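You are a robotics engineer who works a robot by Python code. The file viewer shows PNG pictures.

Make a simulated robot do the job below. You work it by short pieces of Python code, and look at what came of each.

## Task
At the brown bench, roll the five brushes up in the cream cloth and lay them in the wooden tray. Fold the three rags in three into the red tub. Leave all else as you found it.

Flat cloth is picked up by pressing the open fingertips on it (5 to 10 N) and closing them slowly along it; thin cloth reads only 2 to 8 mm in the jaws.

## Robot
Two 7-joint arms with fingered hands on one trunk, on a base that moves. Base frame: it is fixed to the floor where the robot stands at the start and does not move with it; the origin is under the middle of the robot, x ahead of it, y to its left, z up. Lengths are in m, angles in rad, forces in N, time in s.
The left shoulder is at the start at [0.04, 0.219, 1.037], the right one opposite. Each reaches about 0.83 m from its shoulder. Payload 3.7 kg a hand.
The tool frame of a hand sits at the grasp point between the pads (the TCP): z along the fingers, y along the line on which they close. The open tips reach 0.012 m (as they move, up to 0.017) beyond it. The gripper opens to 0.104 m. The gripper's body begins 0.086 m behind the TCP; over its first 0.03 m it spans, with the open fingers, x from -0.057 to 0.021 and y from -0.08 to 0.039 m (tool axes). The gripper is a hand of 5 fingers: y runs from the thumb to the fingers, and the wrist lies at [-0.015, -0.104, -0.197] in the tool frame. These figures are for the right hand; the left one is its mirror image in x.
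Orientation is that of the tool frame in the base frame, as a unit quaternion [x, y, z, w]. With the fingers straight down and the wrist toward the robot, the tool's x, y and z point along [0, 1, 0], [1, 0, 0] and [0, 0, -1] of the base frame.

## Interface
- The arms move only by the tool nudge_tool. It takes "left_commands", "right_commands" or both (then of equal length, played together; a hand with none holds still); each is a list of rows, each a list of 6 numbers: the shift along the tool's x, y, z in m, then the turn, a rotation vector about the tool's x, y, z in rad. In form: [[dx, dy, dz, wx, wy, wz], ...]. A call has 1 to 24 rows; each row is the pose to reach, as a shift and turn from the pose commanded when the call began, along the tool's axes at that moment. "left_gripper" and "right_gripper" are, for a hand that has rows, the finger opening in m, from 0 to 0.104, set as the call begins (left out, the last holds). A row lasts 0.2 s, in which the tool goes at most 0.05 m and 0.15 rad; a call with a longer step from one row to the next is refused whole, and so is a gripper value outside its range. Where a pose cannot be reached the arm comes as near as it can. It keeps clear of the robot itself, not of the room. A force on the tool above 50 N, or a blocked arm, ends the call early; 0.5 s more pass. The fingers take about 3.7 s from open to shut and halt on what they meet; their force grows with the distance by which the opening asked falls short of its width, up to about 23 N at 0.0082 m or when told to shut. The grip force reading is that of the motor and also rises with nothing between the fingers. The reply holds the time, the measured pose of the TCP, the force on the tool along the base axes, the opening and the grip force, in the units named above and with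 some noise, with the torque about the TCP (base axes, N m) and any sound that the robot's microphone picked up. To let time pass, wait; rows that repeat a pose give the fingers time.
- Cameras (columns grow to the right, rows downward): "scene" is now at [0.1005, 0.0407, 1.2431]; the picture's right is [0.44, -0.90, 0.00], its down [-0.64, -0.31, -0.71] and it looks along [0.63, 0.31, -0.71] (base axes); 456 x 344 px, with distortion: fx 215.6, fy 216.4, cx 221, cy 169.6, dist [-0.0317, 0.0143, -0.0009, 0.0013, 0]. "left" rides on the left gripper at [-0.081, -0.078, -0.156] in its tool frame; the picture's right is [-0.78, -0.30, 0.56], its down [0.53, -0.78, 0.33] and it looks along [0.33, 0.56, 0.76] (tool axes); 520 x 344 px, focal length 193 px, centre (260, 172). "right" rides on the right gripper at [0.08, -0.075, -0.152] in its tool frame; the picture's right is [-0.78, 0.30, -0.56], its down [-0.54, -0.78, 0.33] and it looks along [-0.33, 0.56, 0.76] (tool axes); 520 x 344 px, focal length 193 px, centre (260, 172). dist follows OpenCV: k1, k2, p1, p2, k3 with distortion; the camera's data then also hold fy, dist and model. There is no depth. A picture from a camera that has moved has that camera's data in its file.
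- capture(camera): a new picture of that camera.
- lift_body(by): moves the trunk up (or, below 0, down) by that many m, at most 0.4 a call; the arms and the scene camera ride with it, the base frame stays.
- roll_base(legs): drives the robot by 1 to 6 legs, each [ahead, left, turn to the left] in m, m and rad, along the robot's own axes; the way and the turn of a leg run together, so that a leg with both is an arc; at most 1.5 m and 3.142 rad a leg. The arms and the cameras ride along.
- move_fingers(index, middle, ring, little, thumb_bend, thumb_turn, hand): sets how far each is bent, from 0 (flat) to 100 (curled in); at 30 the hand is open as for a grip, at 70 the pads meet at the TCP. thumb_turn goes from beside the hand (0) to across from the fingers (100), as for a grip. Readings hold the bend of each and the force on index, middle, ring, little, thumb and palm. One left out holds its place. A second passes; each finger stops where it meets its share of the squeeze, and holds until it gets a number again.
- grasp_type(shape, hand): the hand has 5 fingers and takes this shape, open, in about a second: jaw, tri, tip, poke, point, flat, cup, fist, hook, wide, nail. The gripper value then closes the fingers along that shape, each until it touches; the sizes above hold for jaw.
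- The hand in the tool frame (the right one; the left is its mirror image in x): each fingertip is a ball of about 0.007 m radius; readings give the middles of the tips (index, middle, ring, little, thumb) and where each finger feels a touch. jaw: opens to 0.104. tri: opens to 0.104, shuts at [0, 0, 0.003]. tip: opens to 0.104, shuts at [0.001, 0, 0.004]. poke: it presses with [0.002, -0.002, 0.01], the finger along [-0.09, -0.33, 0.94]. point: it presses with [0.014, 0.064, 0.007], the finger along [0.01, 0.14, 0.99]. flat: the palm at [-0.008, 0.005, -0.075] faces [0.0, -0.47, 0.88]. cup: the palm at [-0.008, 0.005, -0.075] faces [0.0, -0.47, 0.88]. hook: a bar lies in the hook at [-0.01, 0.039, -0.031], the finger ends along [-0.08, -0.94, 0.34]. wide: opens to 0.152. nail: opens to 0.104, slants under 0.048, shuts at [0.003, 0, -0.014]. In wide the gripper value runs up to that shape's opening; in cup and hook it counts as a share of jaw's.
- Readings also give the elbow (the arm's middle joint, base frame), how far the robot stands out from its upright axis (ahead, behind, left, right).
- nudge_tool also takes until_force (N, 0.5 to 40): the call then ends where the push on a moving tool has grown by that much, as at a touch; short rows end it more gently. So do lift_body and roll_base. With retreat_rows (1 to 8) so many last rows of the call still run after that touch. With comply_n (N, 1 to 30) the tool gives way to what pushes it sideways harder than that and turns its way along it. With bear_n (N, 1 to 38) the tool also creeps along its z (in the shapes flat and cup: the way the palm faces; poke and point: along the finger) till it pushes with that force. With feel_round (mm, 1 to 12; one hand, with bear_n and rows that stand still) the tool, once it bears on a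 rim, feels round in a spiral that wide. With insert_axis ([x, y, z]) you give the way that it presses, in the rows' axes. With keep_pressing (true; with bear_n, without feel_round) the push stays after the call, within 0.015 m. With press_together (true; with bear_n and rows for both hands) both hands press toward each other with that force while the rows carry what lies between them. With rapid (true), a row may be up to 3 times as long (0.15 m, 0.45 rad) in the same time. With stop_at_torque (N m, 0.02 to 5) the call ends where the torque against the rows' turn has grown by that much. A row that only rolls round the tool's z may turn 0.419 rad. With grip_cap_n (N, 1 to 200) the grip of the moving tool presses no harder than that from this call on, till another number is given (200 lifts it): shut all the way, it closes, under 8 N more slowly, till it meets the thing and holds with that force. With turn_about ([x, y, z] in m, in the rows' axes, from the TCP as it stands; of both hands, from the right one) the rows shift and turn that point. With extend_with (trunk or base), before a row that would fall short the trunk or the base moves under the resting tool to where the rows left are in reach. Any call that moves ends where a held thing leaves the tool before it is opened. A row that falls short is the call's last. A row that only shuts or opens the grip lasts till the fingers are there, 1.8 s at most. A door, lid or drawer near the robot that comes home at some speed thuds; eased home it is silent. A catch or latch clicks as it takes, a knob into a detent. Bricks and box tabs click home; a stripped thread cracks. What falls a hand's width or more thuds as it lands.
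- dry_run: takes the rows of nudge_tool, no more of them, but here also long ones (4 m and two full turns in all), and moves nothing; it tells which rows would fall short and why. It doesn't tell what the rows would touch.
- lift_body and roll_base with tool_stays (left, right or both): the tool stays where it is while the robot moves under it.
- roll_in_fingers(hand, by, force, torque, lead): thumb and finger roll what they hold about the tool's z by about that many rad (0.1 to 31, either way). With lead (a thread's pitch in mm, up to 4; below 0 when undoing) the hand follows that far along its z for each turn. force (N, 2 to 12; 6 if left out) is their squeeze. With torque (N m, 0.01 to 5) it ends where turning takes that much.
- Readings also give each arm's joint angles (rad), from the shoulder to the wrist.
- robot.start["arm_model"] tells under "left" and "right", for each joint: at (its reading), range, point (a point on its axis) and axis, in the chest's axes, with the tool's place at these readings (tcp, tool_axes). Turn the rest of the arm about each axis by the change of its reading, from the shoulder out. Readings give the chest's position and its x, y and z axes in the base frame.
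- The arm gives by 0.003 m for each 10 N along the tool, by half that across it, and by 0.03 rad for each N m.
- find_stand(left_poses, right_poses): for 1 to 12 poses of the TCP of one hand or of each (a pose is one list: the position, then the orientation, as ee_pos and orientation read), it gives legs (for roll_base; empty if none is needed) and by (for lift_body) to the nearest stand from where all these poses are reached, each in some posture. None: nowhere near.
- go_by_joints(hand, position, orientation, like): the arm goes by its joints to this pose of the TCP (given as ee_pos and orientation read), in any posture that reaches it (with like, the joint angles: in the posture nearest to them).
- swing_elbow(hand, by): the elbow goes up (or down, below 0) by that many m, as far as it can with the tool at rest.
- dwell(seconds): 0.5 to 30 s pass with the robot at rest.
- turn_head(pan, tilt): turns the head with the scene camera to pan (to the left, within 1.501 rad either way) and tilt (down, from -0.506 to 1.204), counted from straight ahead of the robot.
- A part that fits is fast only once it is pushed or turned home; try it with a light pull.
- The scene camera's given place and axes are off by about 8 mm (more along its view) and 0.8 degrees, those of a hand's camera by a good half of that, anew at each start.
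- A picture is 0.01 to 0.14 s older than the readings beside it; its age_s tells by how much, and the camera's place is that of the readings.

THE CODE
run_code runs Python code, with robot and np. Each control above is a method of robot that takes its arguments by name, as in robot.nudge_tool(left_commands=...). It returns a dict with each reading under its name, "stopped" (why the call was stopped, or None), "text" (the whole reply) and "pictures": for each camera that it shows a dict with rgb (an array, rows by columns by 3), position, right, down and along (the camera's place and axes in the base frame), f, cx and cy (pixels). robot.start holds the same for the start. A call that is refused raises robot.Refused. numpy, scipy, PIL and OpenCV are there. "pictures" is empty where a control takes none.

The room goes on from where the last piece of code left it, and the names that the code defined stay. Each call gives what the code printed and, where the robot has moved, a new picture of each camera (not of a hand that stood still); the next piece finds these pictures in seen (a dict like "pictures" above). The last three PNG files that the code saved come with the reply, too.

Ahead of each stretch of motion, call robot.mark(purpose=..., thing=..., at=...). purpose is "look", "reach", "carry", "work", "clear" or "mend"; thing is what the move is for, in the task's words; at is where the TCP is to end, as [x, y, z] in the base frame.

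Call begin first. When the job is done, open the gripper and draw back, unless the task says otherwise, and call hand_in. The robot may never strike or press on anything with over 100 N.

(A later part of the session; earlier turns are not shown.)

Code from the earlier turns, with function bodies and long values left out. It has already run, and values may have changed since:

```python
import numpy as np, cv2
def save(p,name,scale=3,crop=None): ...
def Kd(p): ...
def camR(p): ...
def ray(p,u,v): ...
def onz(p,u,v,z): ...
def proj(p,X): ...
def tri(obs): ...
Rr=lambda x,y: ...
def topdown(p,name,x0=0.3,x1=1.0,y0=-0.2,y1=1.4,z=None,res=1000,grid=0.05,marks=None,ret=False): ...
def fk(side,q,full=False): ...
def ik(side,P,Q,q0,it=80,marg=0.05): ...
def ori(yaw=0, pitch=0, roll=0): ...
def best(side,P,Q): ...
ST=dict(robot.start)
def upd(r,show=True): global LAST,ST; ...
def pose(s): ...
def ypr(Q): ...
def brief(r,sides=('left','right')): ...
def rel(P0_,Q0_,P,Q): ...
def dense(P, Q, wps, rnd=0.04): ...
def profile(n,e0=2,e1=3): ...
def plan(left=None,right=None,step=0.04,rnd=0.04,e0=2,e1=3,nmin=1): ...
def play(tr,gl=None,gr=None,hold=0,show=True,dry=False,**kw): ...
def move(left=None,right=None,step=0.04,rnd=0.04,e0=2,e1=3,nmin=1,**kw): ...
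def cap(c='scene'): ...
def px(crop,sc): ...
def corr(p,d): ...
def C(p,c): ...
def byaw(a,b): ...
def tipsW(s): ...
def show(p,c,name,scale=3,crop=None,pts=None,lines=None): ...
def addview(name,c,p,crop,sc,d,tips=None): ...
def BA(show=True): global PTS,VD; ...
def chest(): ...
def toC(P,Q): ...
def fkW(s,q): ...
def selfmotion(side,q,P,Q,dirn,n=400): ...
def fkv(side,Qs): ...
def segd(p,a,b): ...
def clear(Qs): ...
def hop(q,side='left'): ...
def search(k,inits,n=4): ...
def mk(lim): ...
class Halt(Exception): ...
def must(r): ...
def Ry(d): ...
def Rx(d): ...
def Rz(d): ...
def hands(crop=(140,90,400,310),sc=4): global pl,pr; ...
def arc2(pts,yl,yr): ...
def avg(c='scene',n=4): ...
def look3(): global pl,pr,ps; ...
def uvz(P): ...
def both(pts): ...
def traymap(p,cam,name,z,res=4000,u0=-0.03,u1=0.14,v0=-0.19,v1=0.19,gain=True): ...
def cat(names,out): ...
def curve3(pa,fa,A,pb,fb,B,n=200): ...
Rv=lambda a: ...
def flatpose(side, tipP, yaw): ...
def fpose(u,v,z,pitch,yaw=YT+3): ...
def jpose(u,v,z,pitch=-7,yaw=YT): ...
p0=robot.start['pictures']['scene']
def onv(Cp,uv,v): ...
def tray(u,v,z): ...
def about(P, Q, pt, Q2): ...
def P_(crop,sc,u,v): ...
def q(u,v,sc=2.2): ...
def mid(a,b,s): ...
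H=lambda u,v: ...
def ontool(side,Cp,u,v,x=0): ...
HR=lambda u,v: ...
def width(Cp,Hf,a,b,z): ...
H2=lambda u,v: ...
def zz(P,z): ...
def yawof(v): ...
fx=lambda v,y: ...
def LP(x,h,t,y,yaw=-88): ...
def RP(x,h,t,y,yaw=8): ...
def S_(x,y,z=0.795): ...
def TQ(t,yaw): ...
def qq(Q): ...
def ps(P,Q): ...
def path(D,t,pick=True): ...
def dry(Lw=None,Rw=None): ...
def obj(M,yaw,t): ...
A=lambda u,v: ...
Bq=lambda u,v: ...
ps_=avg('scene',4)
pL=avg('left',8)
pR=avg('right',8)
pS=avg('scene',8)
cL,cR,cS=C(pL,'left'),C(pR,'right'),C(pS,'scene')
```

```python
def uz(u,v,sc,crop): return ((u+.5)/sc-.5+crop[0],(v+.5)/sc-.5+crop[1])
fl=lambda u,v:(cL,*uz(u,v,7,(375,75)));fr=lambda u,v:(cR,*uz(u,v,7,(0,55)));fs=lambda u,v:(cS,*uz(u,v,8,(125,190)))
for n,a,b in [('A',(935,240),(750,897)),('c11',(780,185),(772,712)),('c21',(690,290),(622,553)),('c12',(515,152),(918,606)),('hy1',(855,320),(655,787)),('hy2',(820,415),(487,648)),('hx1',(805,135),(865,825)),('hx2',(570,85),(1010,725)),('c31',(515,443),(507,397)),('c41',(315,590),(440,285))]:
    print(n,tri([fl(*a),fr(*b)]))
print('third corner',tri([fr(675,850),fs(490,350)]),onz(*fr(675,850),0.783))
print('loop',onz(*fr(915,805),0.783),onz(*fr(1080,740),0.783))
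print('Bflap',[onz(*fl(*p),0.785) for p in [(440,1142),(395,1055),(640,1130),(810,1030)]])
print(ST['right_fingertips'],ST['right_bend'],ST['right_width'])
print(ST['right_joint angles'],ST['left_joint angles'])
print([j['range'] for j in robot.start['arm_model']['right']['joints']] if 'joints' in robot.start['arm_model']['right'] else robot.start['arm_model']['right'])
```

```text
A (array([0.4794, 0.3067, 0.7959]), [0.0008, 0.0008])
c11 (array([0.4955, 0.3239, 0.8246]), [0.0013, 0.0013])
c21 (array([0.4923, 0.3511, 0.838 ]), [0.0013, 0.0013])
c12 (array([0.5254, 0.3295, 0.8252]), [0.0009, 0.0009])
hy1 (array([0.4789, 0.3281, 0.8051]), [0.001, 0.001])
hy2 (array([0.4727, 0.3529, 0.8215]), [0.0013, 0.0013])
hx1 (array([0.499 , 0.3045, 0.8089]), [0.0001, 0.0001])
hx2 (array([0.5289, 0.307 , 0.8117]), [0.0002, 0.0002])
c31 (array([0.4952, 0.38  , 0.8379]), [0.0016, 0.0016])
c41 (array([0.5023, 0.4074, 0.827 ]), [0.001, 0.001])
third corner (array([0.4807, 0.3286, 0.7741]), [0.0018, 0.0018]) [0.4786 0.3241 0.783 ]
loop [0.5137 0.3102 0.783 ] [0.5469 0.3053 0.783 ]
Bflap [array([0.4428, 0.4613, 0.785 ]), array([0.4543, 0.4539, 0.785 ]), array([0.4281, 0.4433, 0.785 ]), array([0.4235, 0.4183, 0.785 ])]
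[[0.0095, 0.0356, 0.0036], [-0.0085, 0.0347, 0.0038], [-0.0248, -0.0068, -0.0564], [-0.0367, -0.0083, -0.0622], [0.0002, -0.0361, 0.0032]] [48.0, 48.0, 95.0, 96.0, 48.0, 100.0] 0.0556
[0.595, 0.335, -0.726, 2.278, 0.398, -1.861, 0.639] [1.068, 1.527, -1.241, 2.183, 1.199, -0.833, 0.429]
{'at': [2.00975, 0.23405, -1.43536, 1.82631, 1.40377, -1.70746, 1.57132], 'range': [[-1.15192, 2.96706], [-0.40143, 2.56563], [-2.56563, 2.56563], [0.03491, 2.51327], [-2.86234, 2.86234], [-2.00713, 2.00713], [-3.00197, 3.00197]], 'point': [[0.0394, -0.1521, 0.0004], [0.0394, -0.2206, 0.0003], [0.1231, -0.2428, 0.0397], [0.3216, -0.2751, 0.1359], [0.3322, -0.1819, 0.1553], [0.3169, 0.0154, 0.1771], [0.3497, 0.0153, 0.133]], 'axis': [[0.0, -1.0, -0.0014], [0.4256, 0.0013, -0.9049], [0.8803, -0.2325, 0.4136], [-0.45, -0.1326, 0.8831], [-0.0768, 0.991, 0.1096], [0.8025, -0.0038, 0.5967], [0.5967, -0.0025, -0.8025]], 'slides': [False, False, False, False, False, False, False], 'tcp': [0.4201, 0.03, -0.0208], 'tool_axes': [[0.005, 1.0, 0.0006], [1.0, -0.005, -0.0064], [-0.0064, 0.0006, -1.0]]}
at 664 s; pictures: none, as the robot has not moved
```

```python
A0=np.array([0.4855,0.3135,0.808])
print(dry(Rw=[(zz(A0,0.86),ori(125)),(A0,ori(125)),(np.array([0.52,0.28,0.95]),ori(110)),(np.array([0.54,0.25,1.08]),ori(95)),(np.array([0.54,0.25,1.13]),ori(95)),(np.array([0.54,0.25,1.18]),ori(95)),(np.array([0.54,0.25,1.18]),ori(95,30))]))
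print(dry(Lw=[(np.array([0.54,0.42,0.91]),ori(0,0,-60)),(np.array([0.54,0.30,0.90]),ori(0,0,-80)),(np.array([0.56,0.40,1.08]),ori(0,0,-20))]))
print(ori(0,0,-80))
print(tri([fl(860,590),fr(345,712)]))
```

```text
every row is in reach
every row is in reach
[[ 0.      1.      0.    ]
 [ 0.1736  0.     -0.9848]
 [-0.9848  0.     -0.1736]]
(array([0.4559, 0.3626, 0.7983]), [0.001, 0.001])
at 664 s; pictures: scene
```

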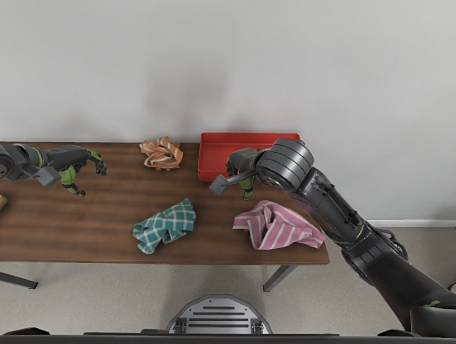

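```python
robot.mark(purpose='reach',thing='teal rag',at=[float(x) for x in A0])
r=must(move(right=[(np.array([0.495,0.29,0.885]),ori(112)),(zz(A0,0.845),ori(125))],gr=0.046,step=0.045))
pR=avg('right',5);pL=avg('left',5);cL,cR=C(pL,'left'),C(pR,'right')
T=tipsW('right')[[0,1,4]];print(T)
Td=T.copy();Td[:,2]=0.8045
show(pR,'right','a.png',6,(160,120,360,290),pts=np.r_[T,Td,[[0.4794,0.3067,0.7959]]])
show(pL,'left','b.png',7,(385,20,520,200),pts=np.r_[T,Td,[[0.4794,0.3067,0.7959]]])
```

```text
t 667.9 stopped: None
  R [0.4852 0.3125 0.8449] [125.2   0.   -0.3] F [1.0, 0.1, 0.5] w 0.0458 g 0.1 ff [0.0, 0.0, 0.1, 0.1, 0.0, 0.1]
[[0.4603 0.3323 0.8408]
 [0.4744 0.3414 0.8417]
 [0.503  0.2874 0.8412]]
at 668 s; pictures: scene, right, a.png, b.png
```

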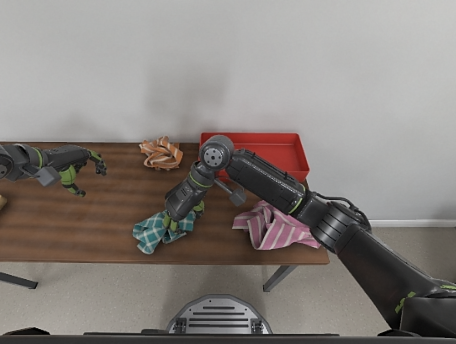

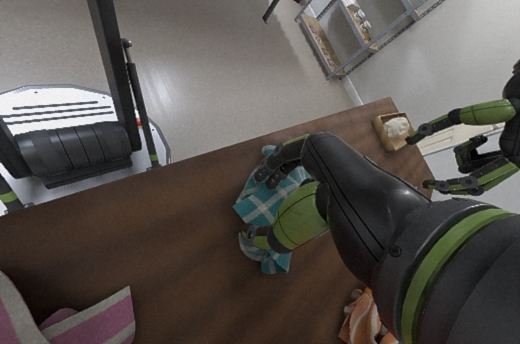

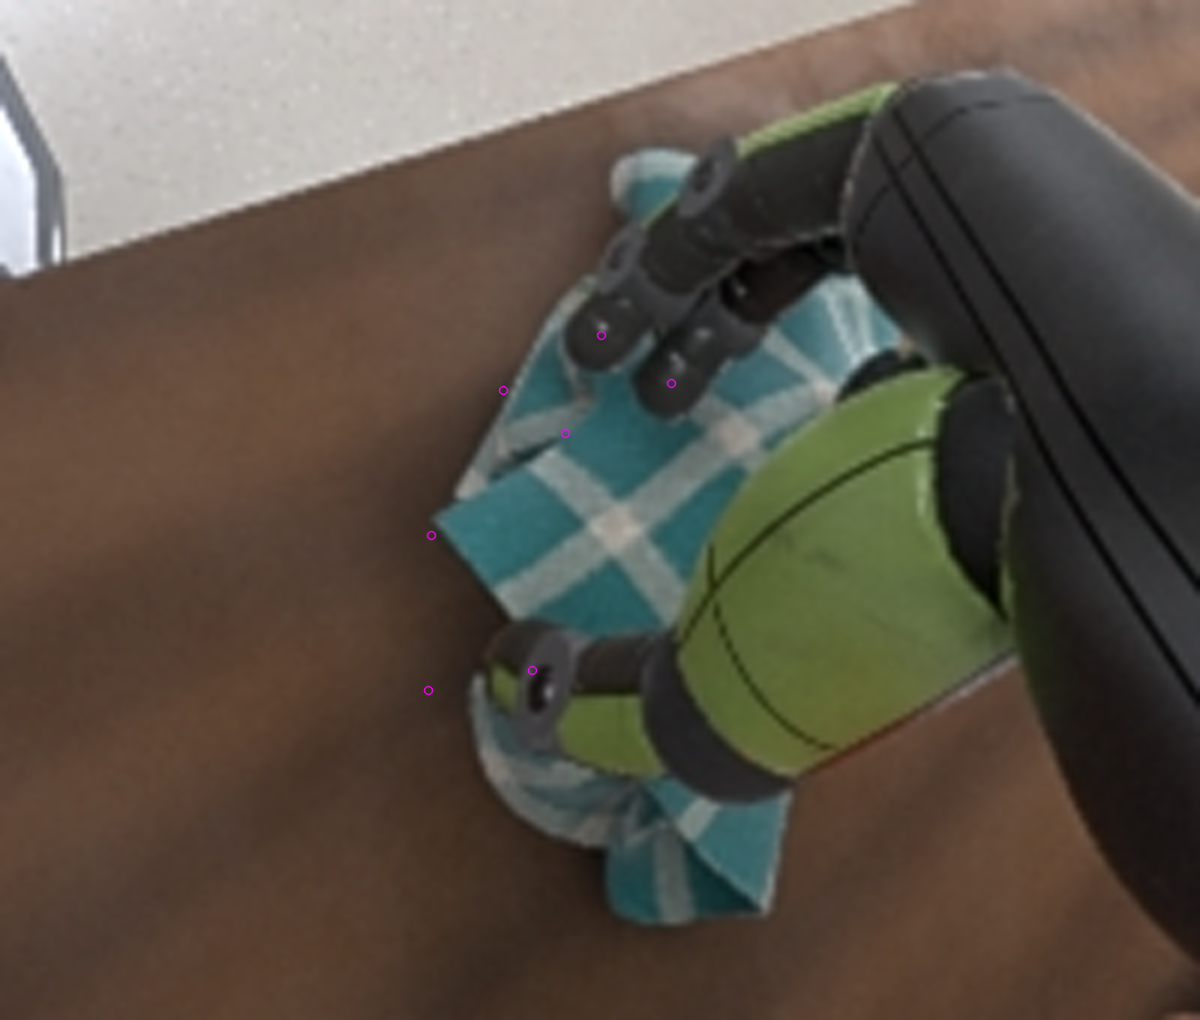

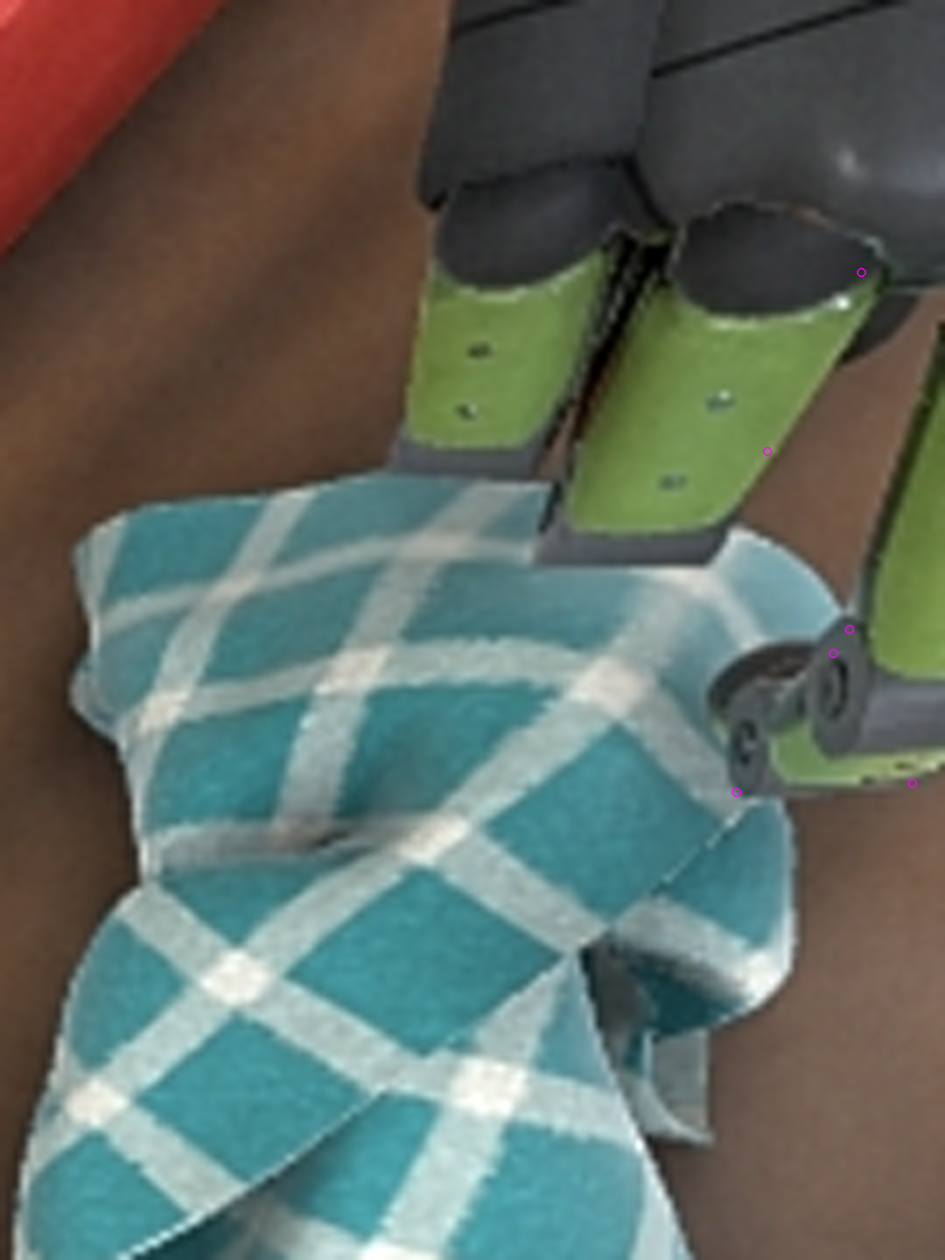

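```python
A0=np.array([0.4868,0.3148,0.8105])
r=must(move(right=[(A0,ori(137))],step=0.025,e0=1,e1=2))
pR1=cap('right');show(pR1,'right','a.png',6,(190,130,340,280))
r=upd(robot.nudge_tool(right_commands=[[0,0,0,0,0,0]],right_gripper=0.0,grip_cap_n=18))
pR=avg('right',4);show(pR,'right','b.png',6,(190,130,340,280))
cat(['a.png','b.png'],'c.png')
print(ST['right_bend'],ST.get('right_touch'))
```

```text
t 669.2 stopped: None
  R [0.4863 0.315  0.8109] [136.9   0.4   0.1] F [0.5, 0.1, 0.4] w 0.0458 g 0.1 ff [0.0, 0.0, 0.0, 0.0, 0.0, 0.0]
t 672.1 stopped: None
  L [0.5548 0.5564 0.9308] [-19.7   0.2  -0.1] F [0.1, 0.4, 0.7] w 0.054 g 0.1 ff [0.0, 0.0, 0.1, 0.0, 0.0, 0.1]
  R [0.4865 0.3149 0.811 ] [136.9   0.3   0.2] F [0.4, 0.0, 0.6] w 0.0 g 18.3 ff [0.0, 0.1, 0.0, 0.1, 0.0, 0.0]
[72.0, 71.0, 99.0, 100.0, 70.0, 100.0] [[0.0095, 0.0083, -0.0035], None, None, None, [-0.0012, -0.0096, 0.0024]]
at 672 s; pictures: scene, right, a.png, b.png, c.png
```

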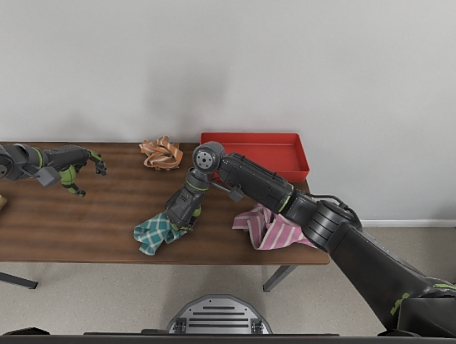

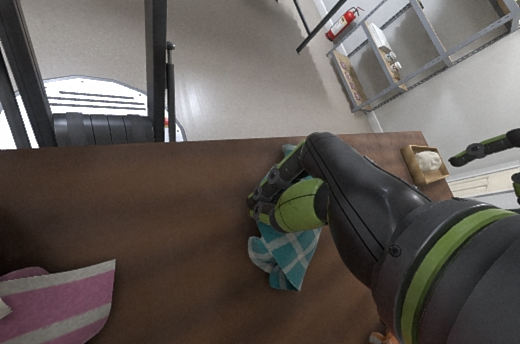

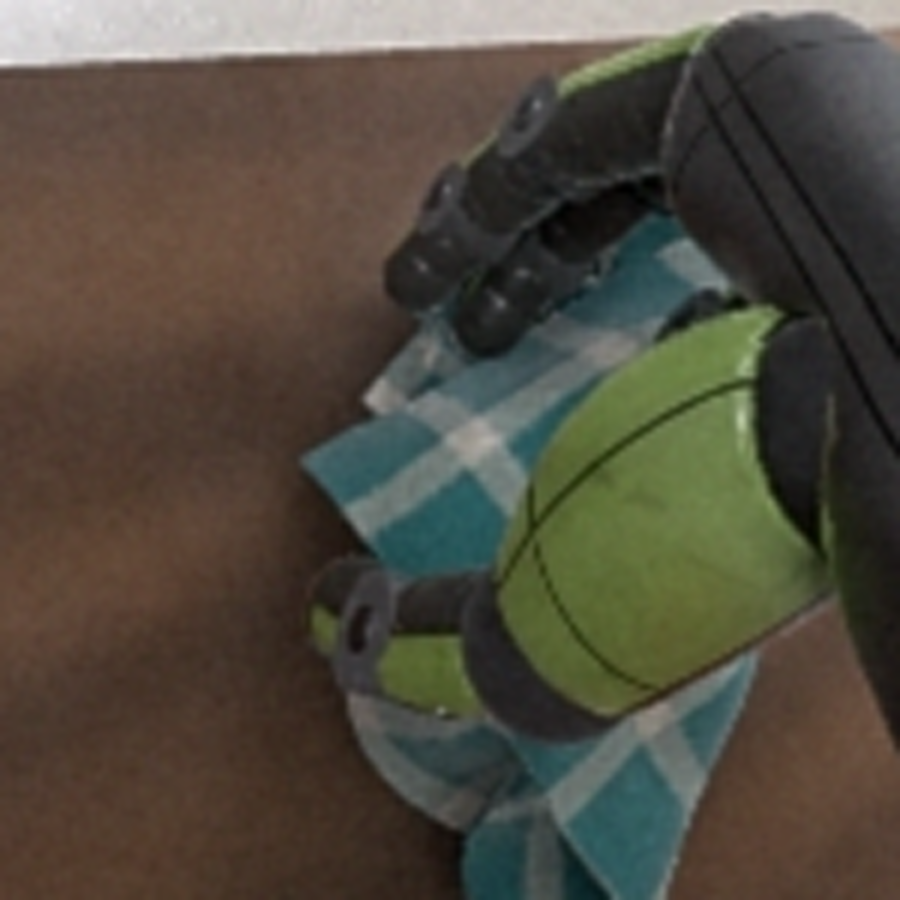

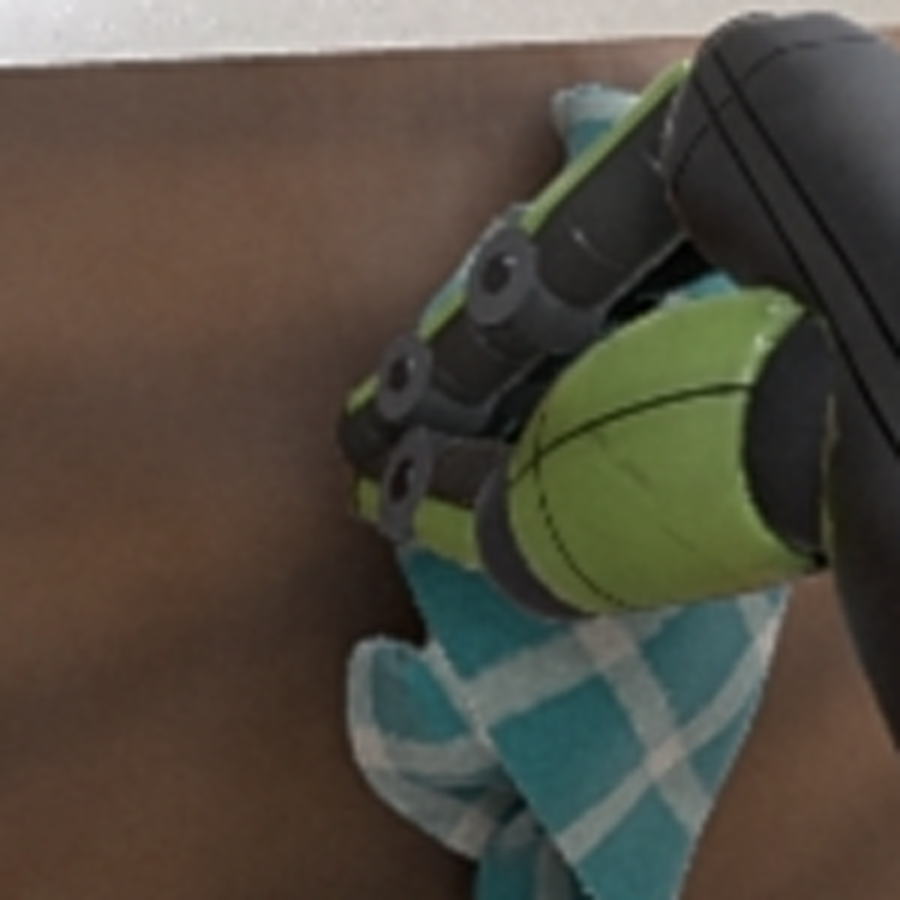

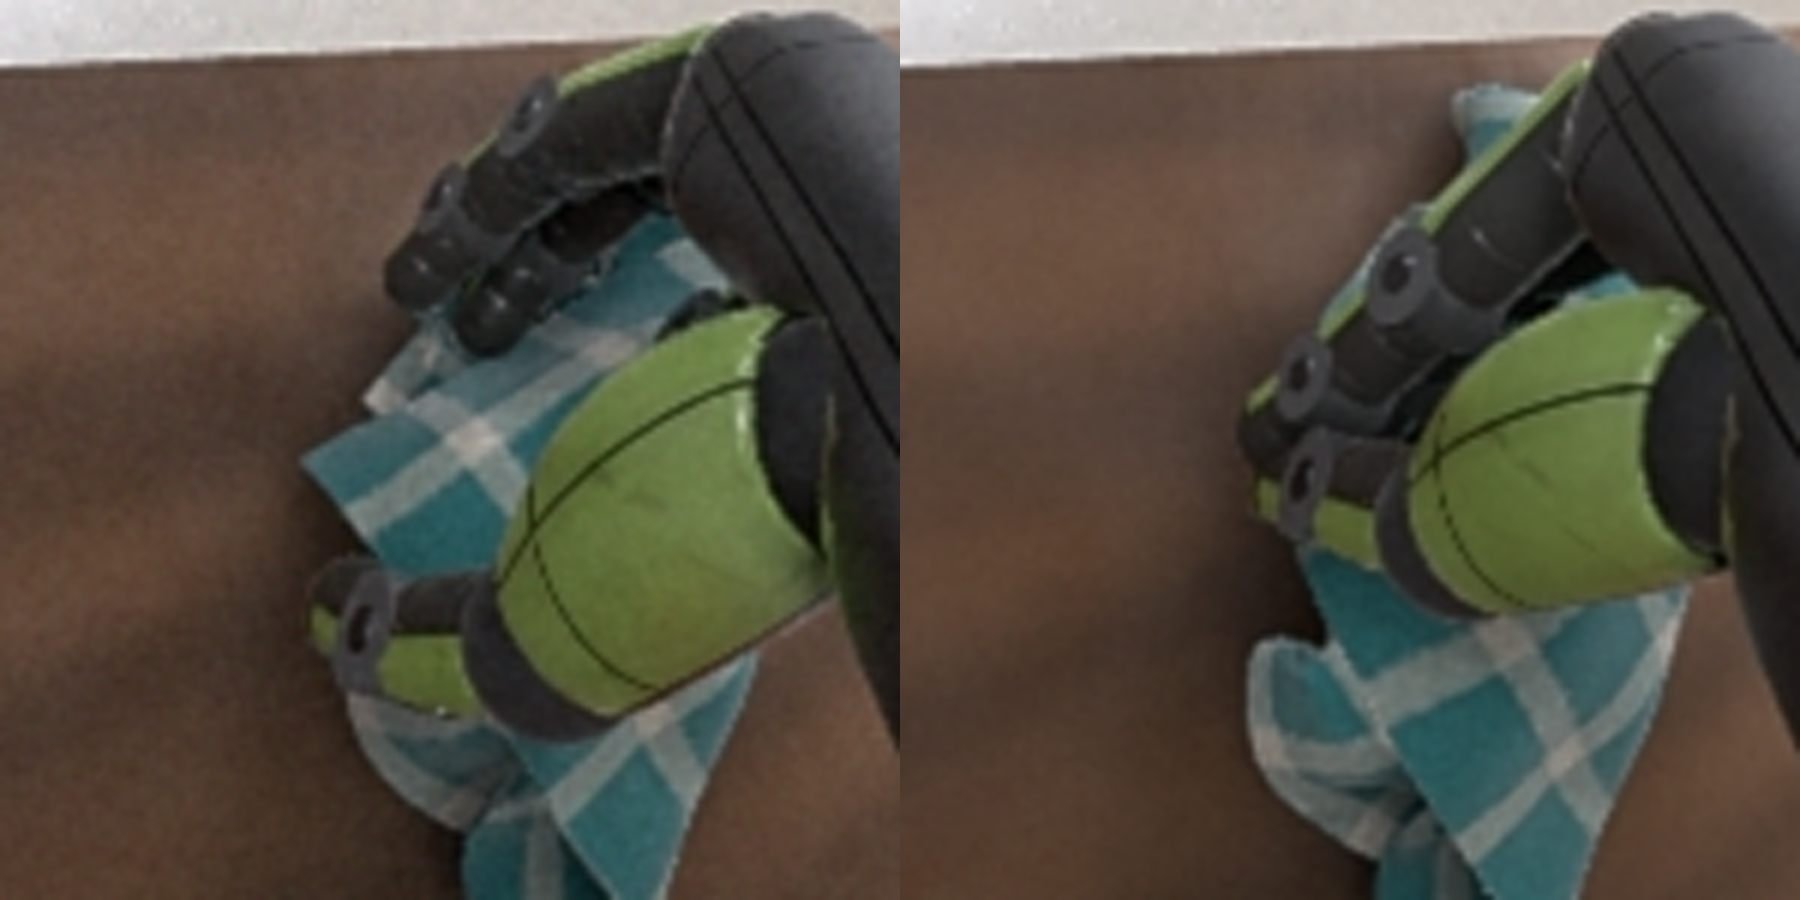

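```python
robot.mark(purpose='work',thing='teal rag',at=[0.51,0.27,0.95])
r=must(move(right=[(np.array([0.49,0.305,0.86]),ori(128)),(np.array([0.505,0.275,0.95]),ori(110))],step=0.03))
def look3(cl=None,cr=None,cs=None,n=4,sl=4,sr=4,ss=5):
    global pL,pR,pS,cL,cR,cS
    pL=avg('left',n);pR=avg('right',n);pS=avg('scene',n)
    cL,cR,cS=C(pL,'left'),C(pR,'right'),C(pS,'scene')
    show(pL,'left','a.png',sl,cl);show(pR,'right','b.png',sr,cr);show(pS,'scene','c.png',ss,cs)
look3((300,0,520,260),(130,100,370,330),(100,120,300,290))
```

```text
t 673.9 stopped: None
  R [0.5047 0.2752 0.9506] [110.1  -0.2   0. ] F [0.4, -0.1, 0.5] w 0.0 g 18.5 ff [0.1, 0.0, 0.0, 0.0, 0.0, 0.0]
at 674 s; pictures: scene, right, a.png, b.png, c.png
```

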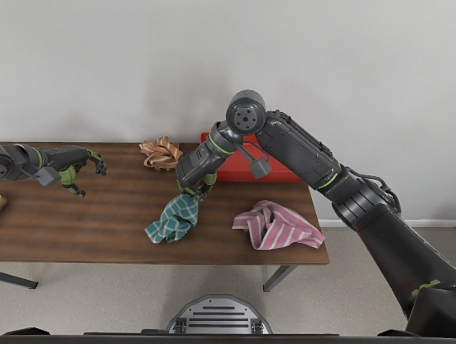

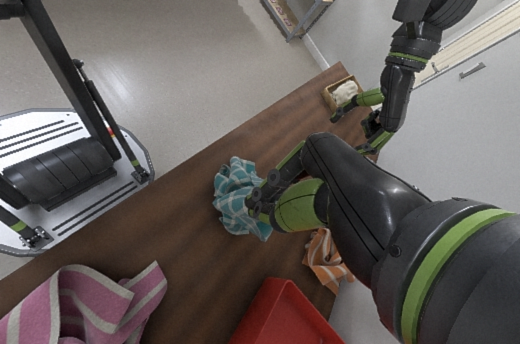

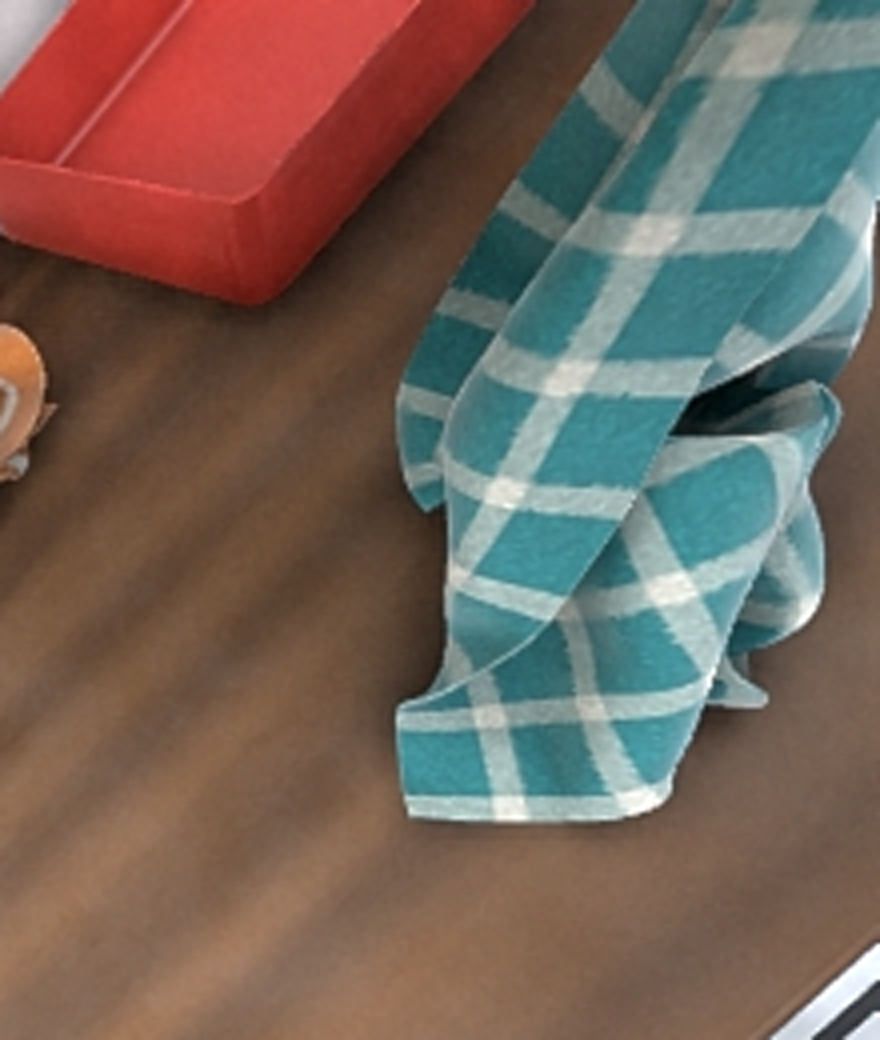

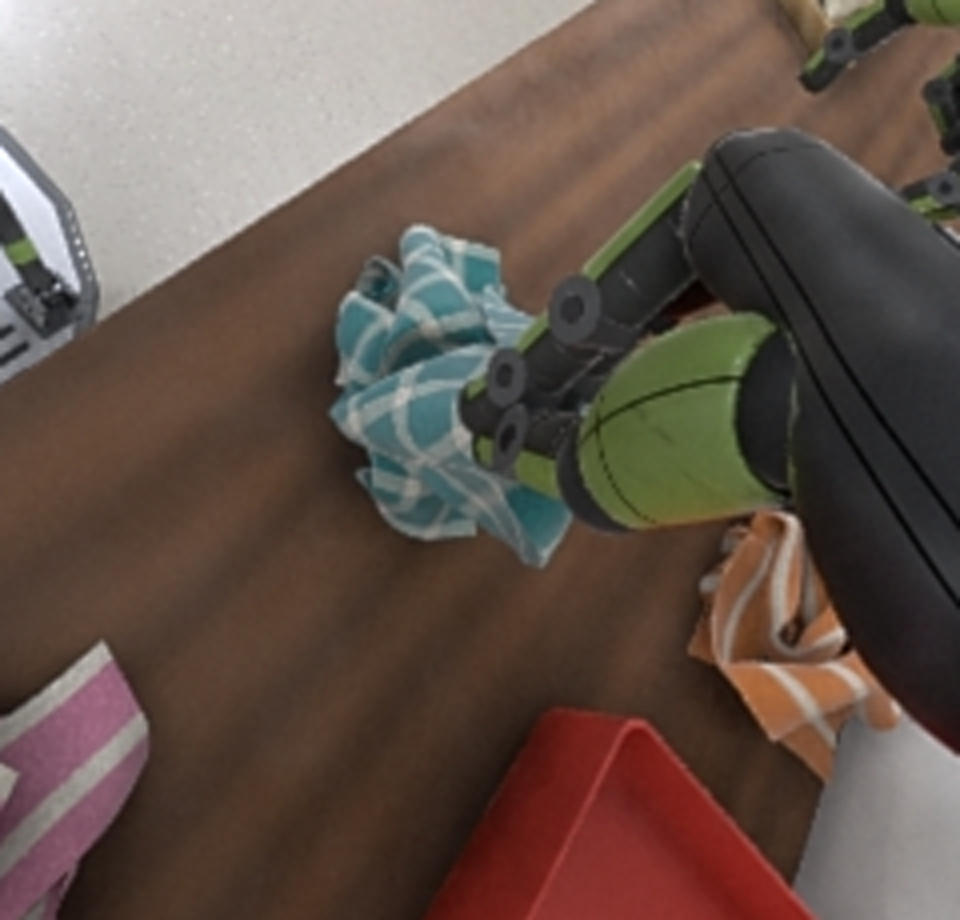

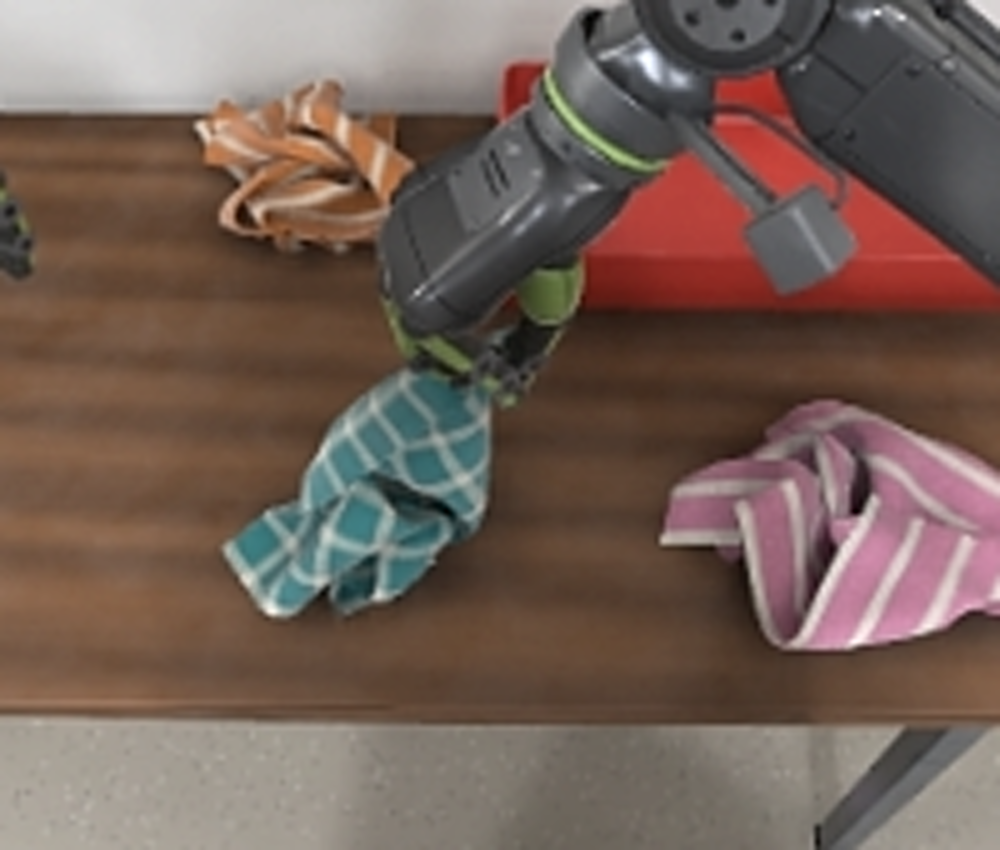

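```python
robot.mark(purpose='work',thing='teal rag',at=[0.53,0.28,1.17])
r=must(move(right=[(np.array([0.53,0.28,1.17]),ori(100))],left=[(np.array([0.53,0.46,0.925]),ori(0,0,-62))],gl=0.04,step=0.03,hold=2))
print(ST['left_elbow'],ST['left_joint angles'],ST['right_joint angles'])
look3(None,(130,100,370,330),(100,60,300,290),sl=3)
```

```text
t 679.6 stopped: None
  L [0.5295 0.4602 0.925 ] [  0.1   0.1 -62.1] F [-0.8, -0.7, 0.5] w 0.0388 g 0.1 ff [0.0, 0.0, 0.0, 0.0, 0.1, 0.0]
  R [0.529  0.2791 1.1694] [100.   -0.2  -0.4] F [0.9, -0.4, 0.5] w 0.0 g 17.9 ff [0.1, 0.1, 0.0, 0.0, 0.1, 0.0]
[0.136, 0.694, 0.9811] [-0.346, 0.862, 0.209, 2.059, 1.747, -0.794, 0.316] [1.527, 0.213, -0.857, 1.63, 1.763, -1.656, -0.267]
at 682 s; pictures: scene, right, left, a.png, b.png, c.png
```

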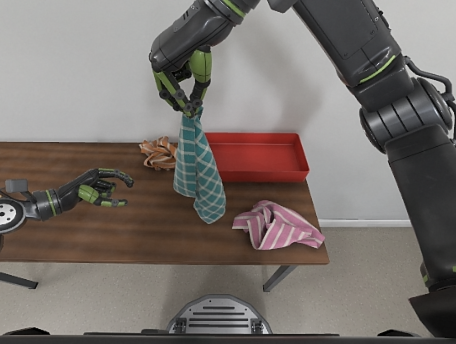

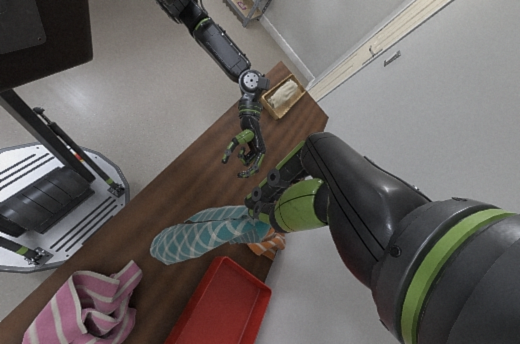

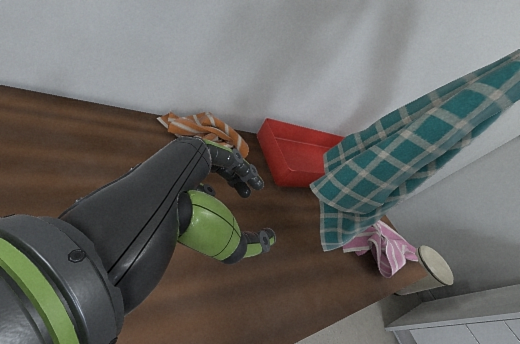

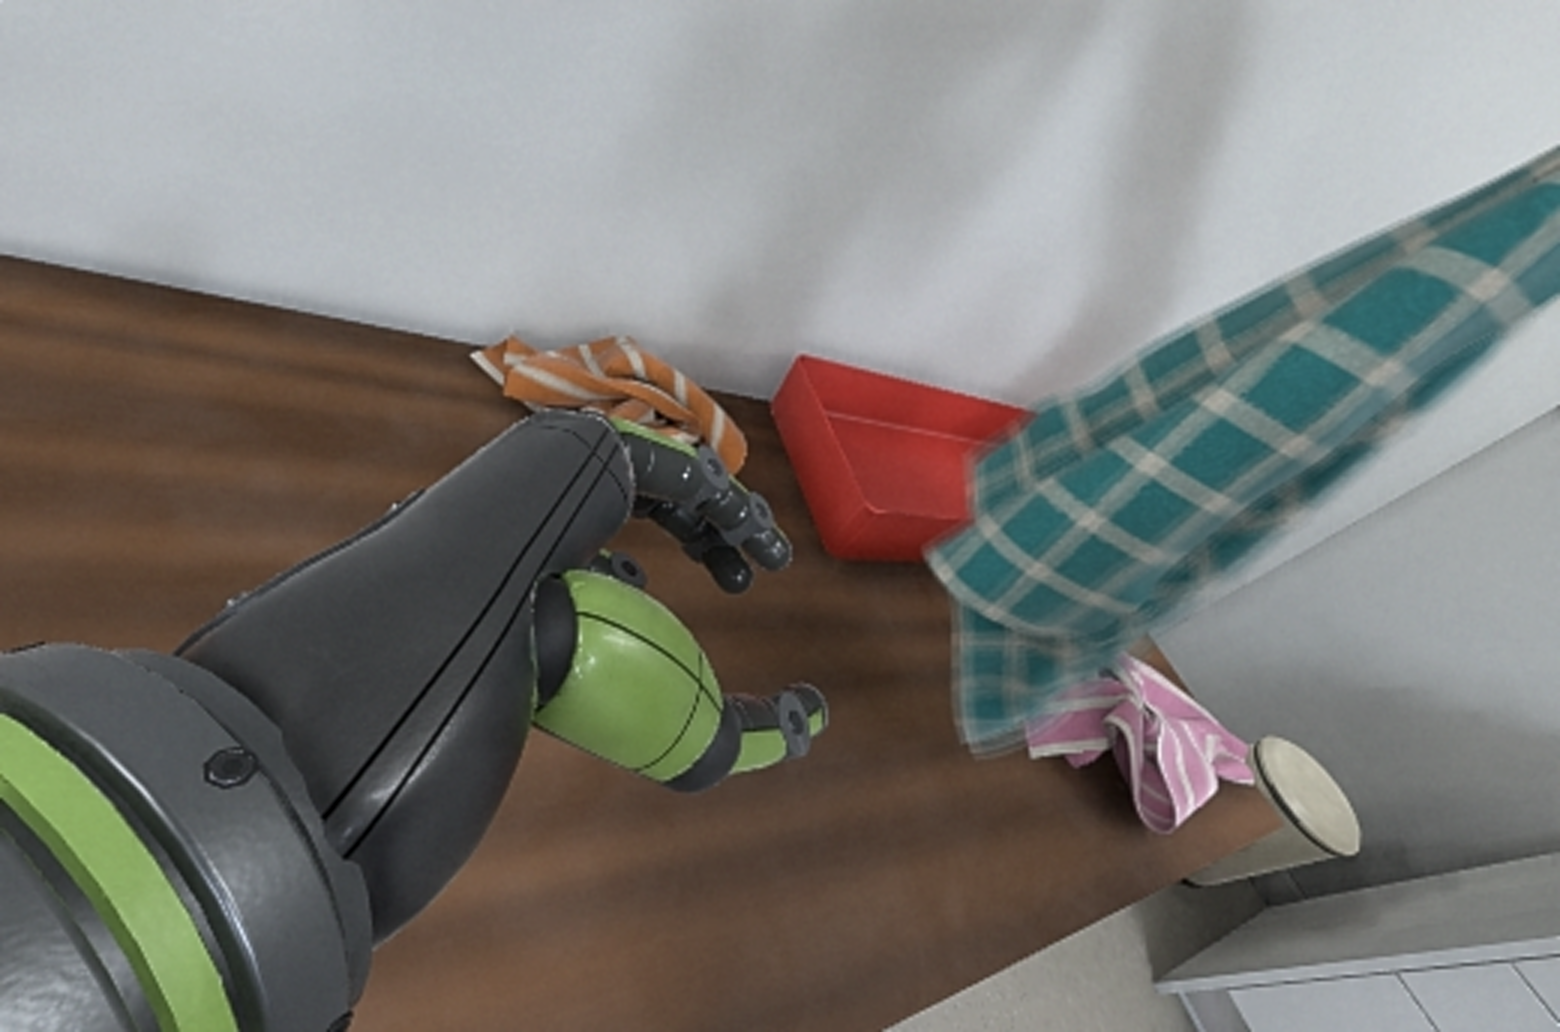

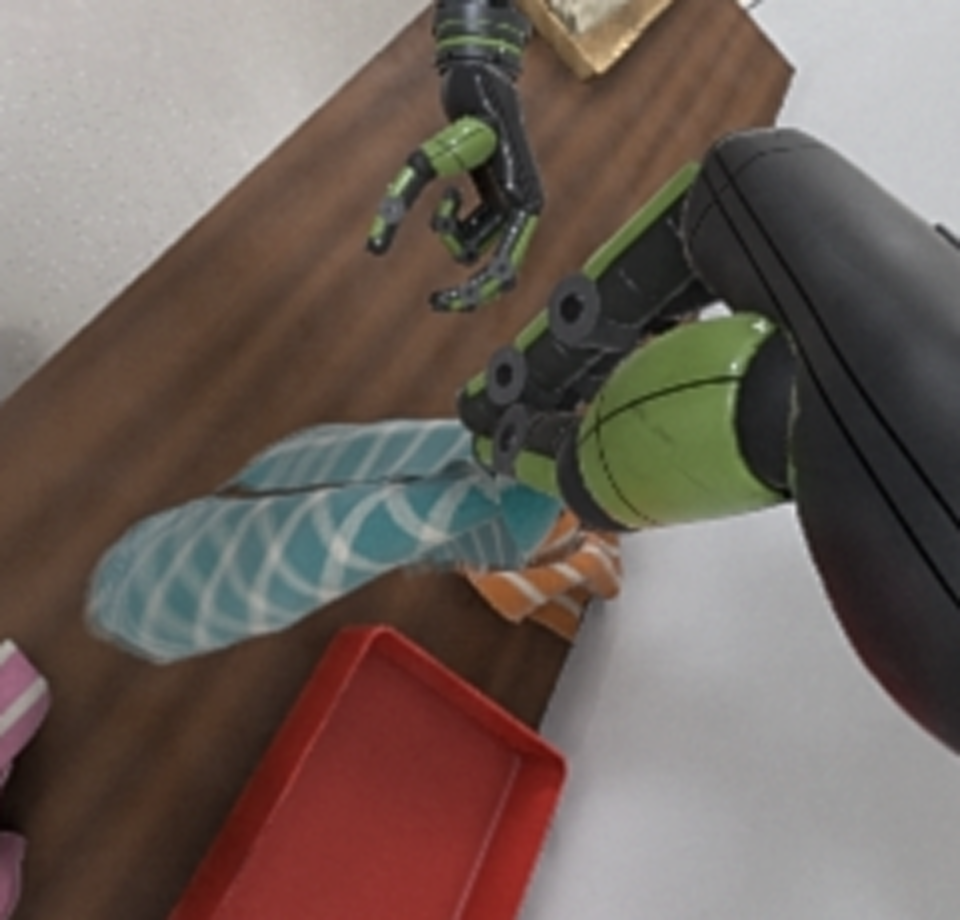

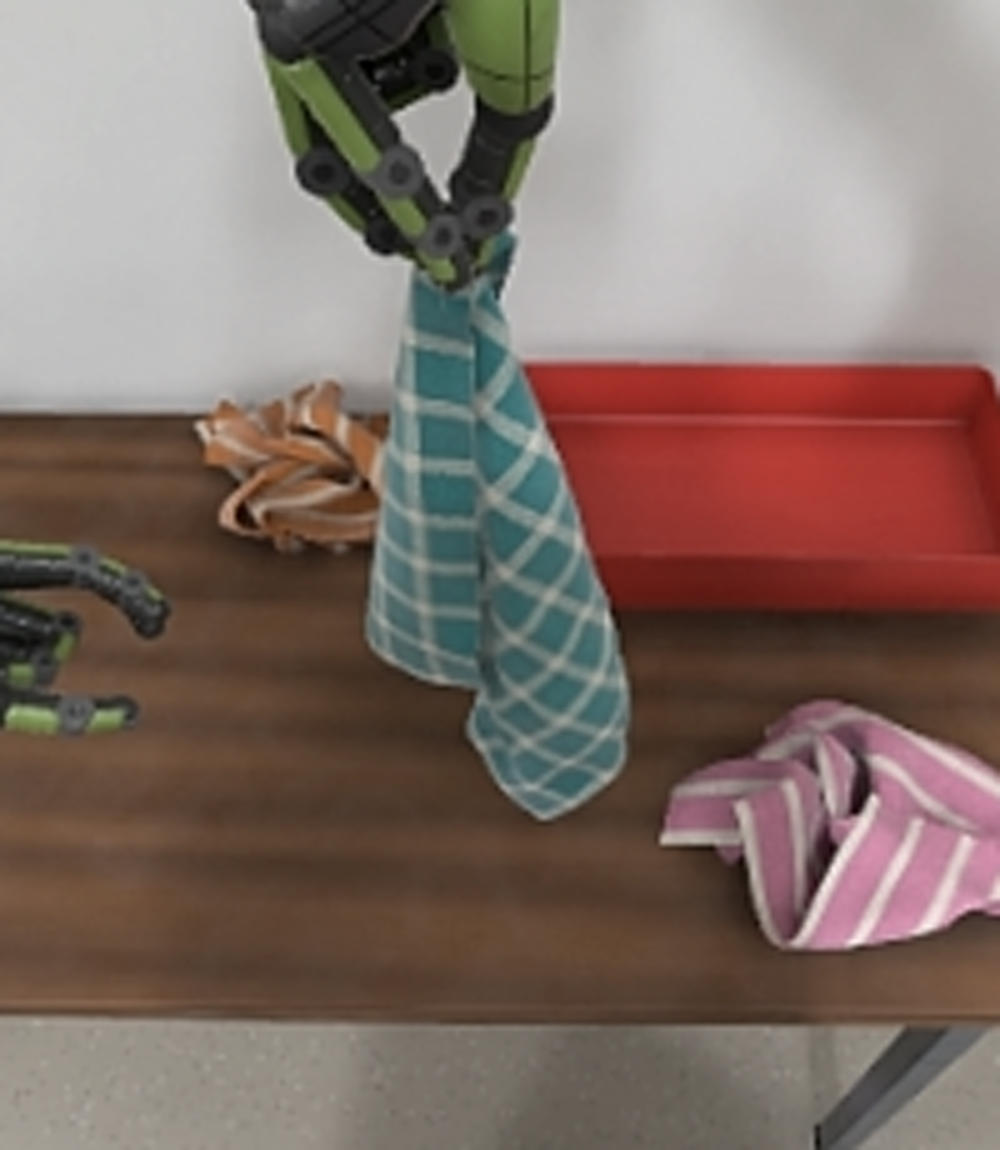

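```python
a1=cap('left');import time
look3((280,90,440,270),(130,150,330,300),(150,90,250,240),n=1,sl=7,sr=6,ss=8)
a2=cap('left');print(np.abs(a1['rgb'].astype(int)-a2['rgb'])[150:260,300:400].mean(),np.abs(a1['rgb'].astype(int)-a2['rgb'])[250:340,250:350].mean())
```

```text
4.144666666666667 3.5084074074074074
at 682 s; pictures: a.png, b.png, c.png
```

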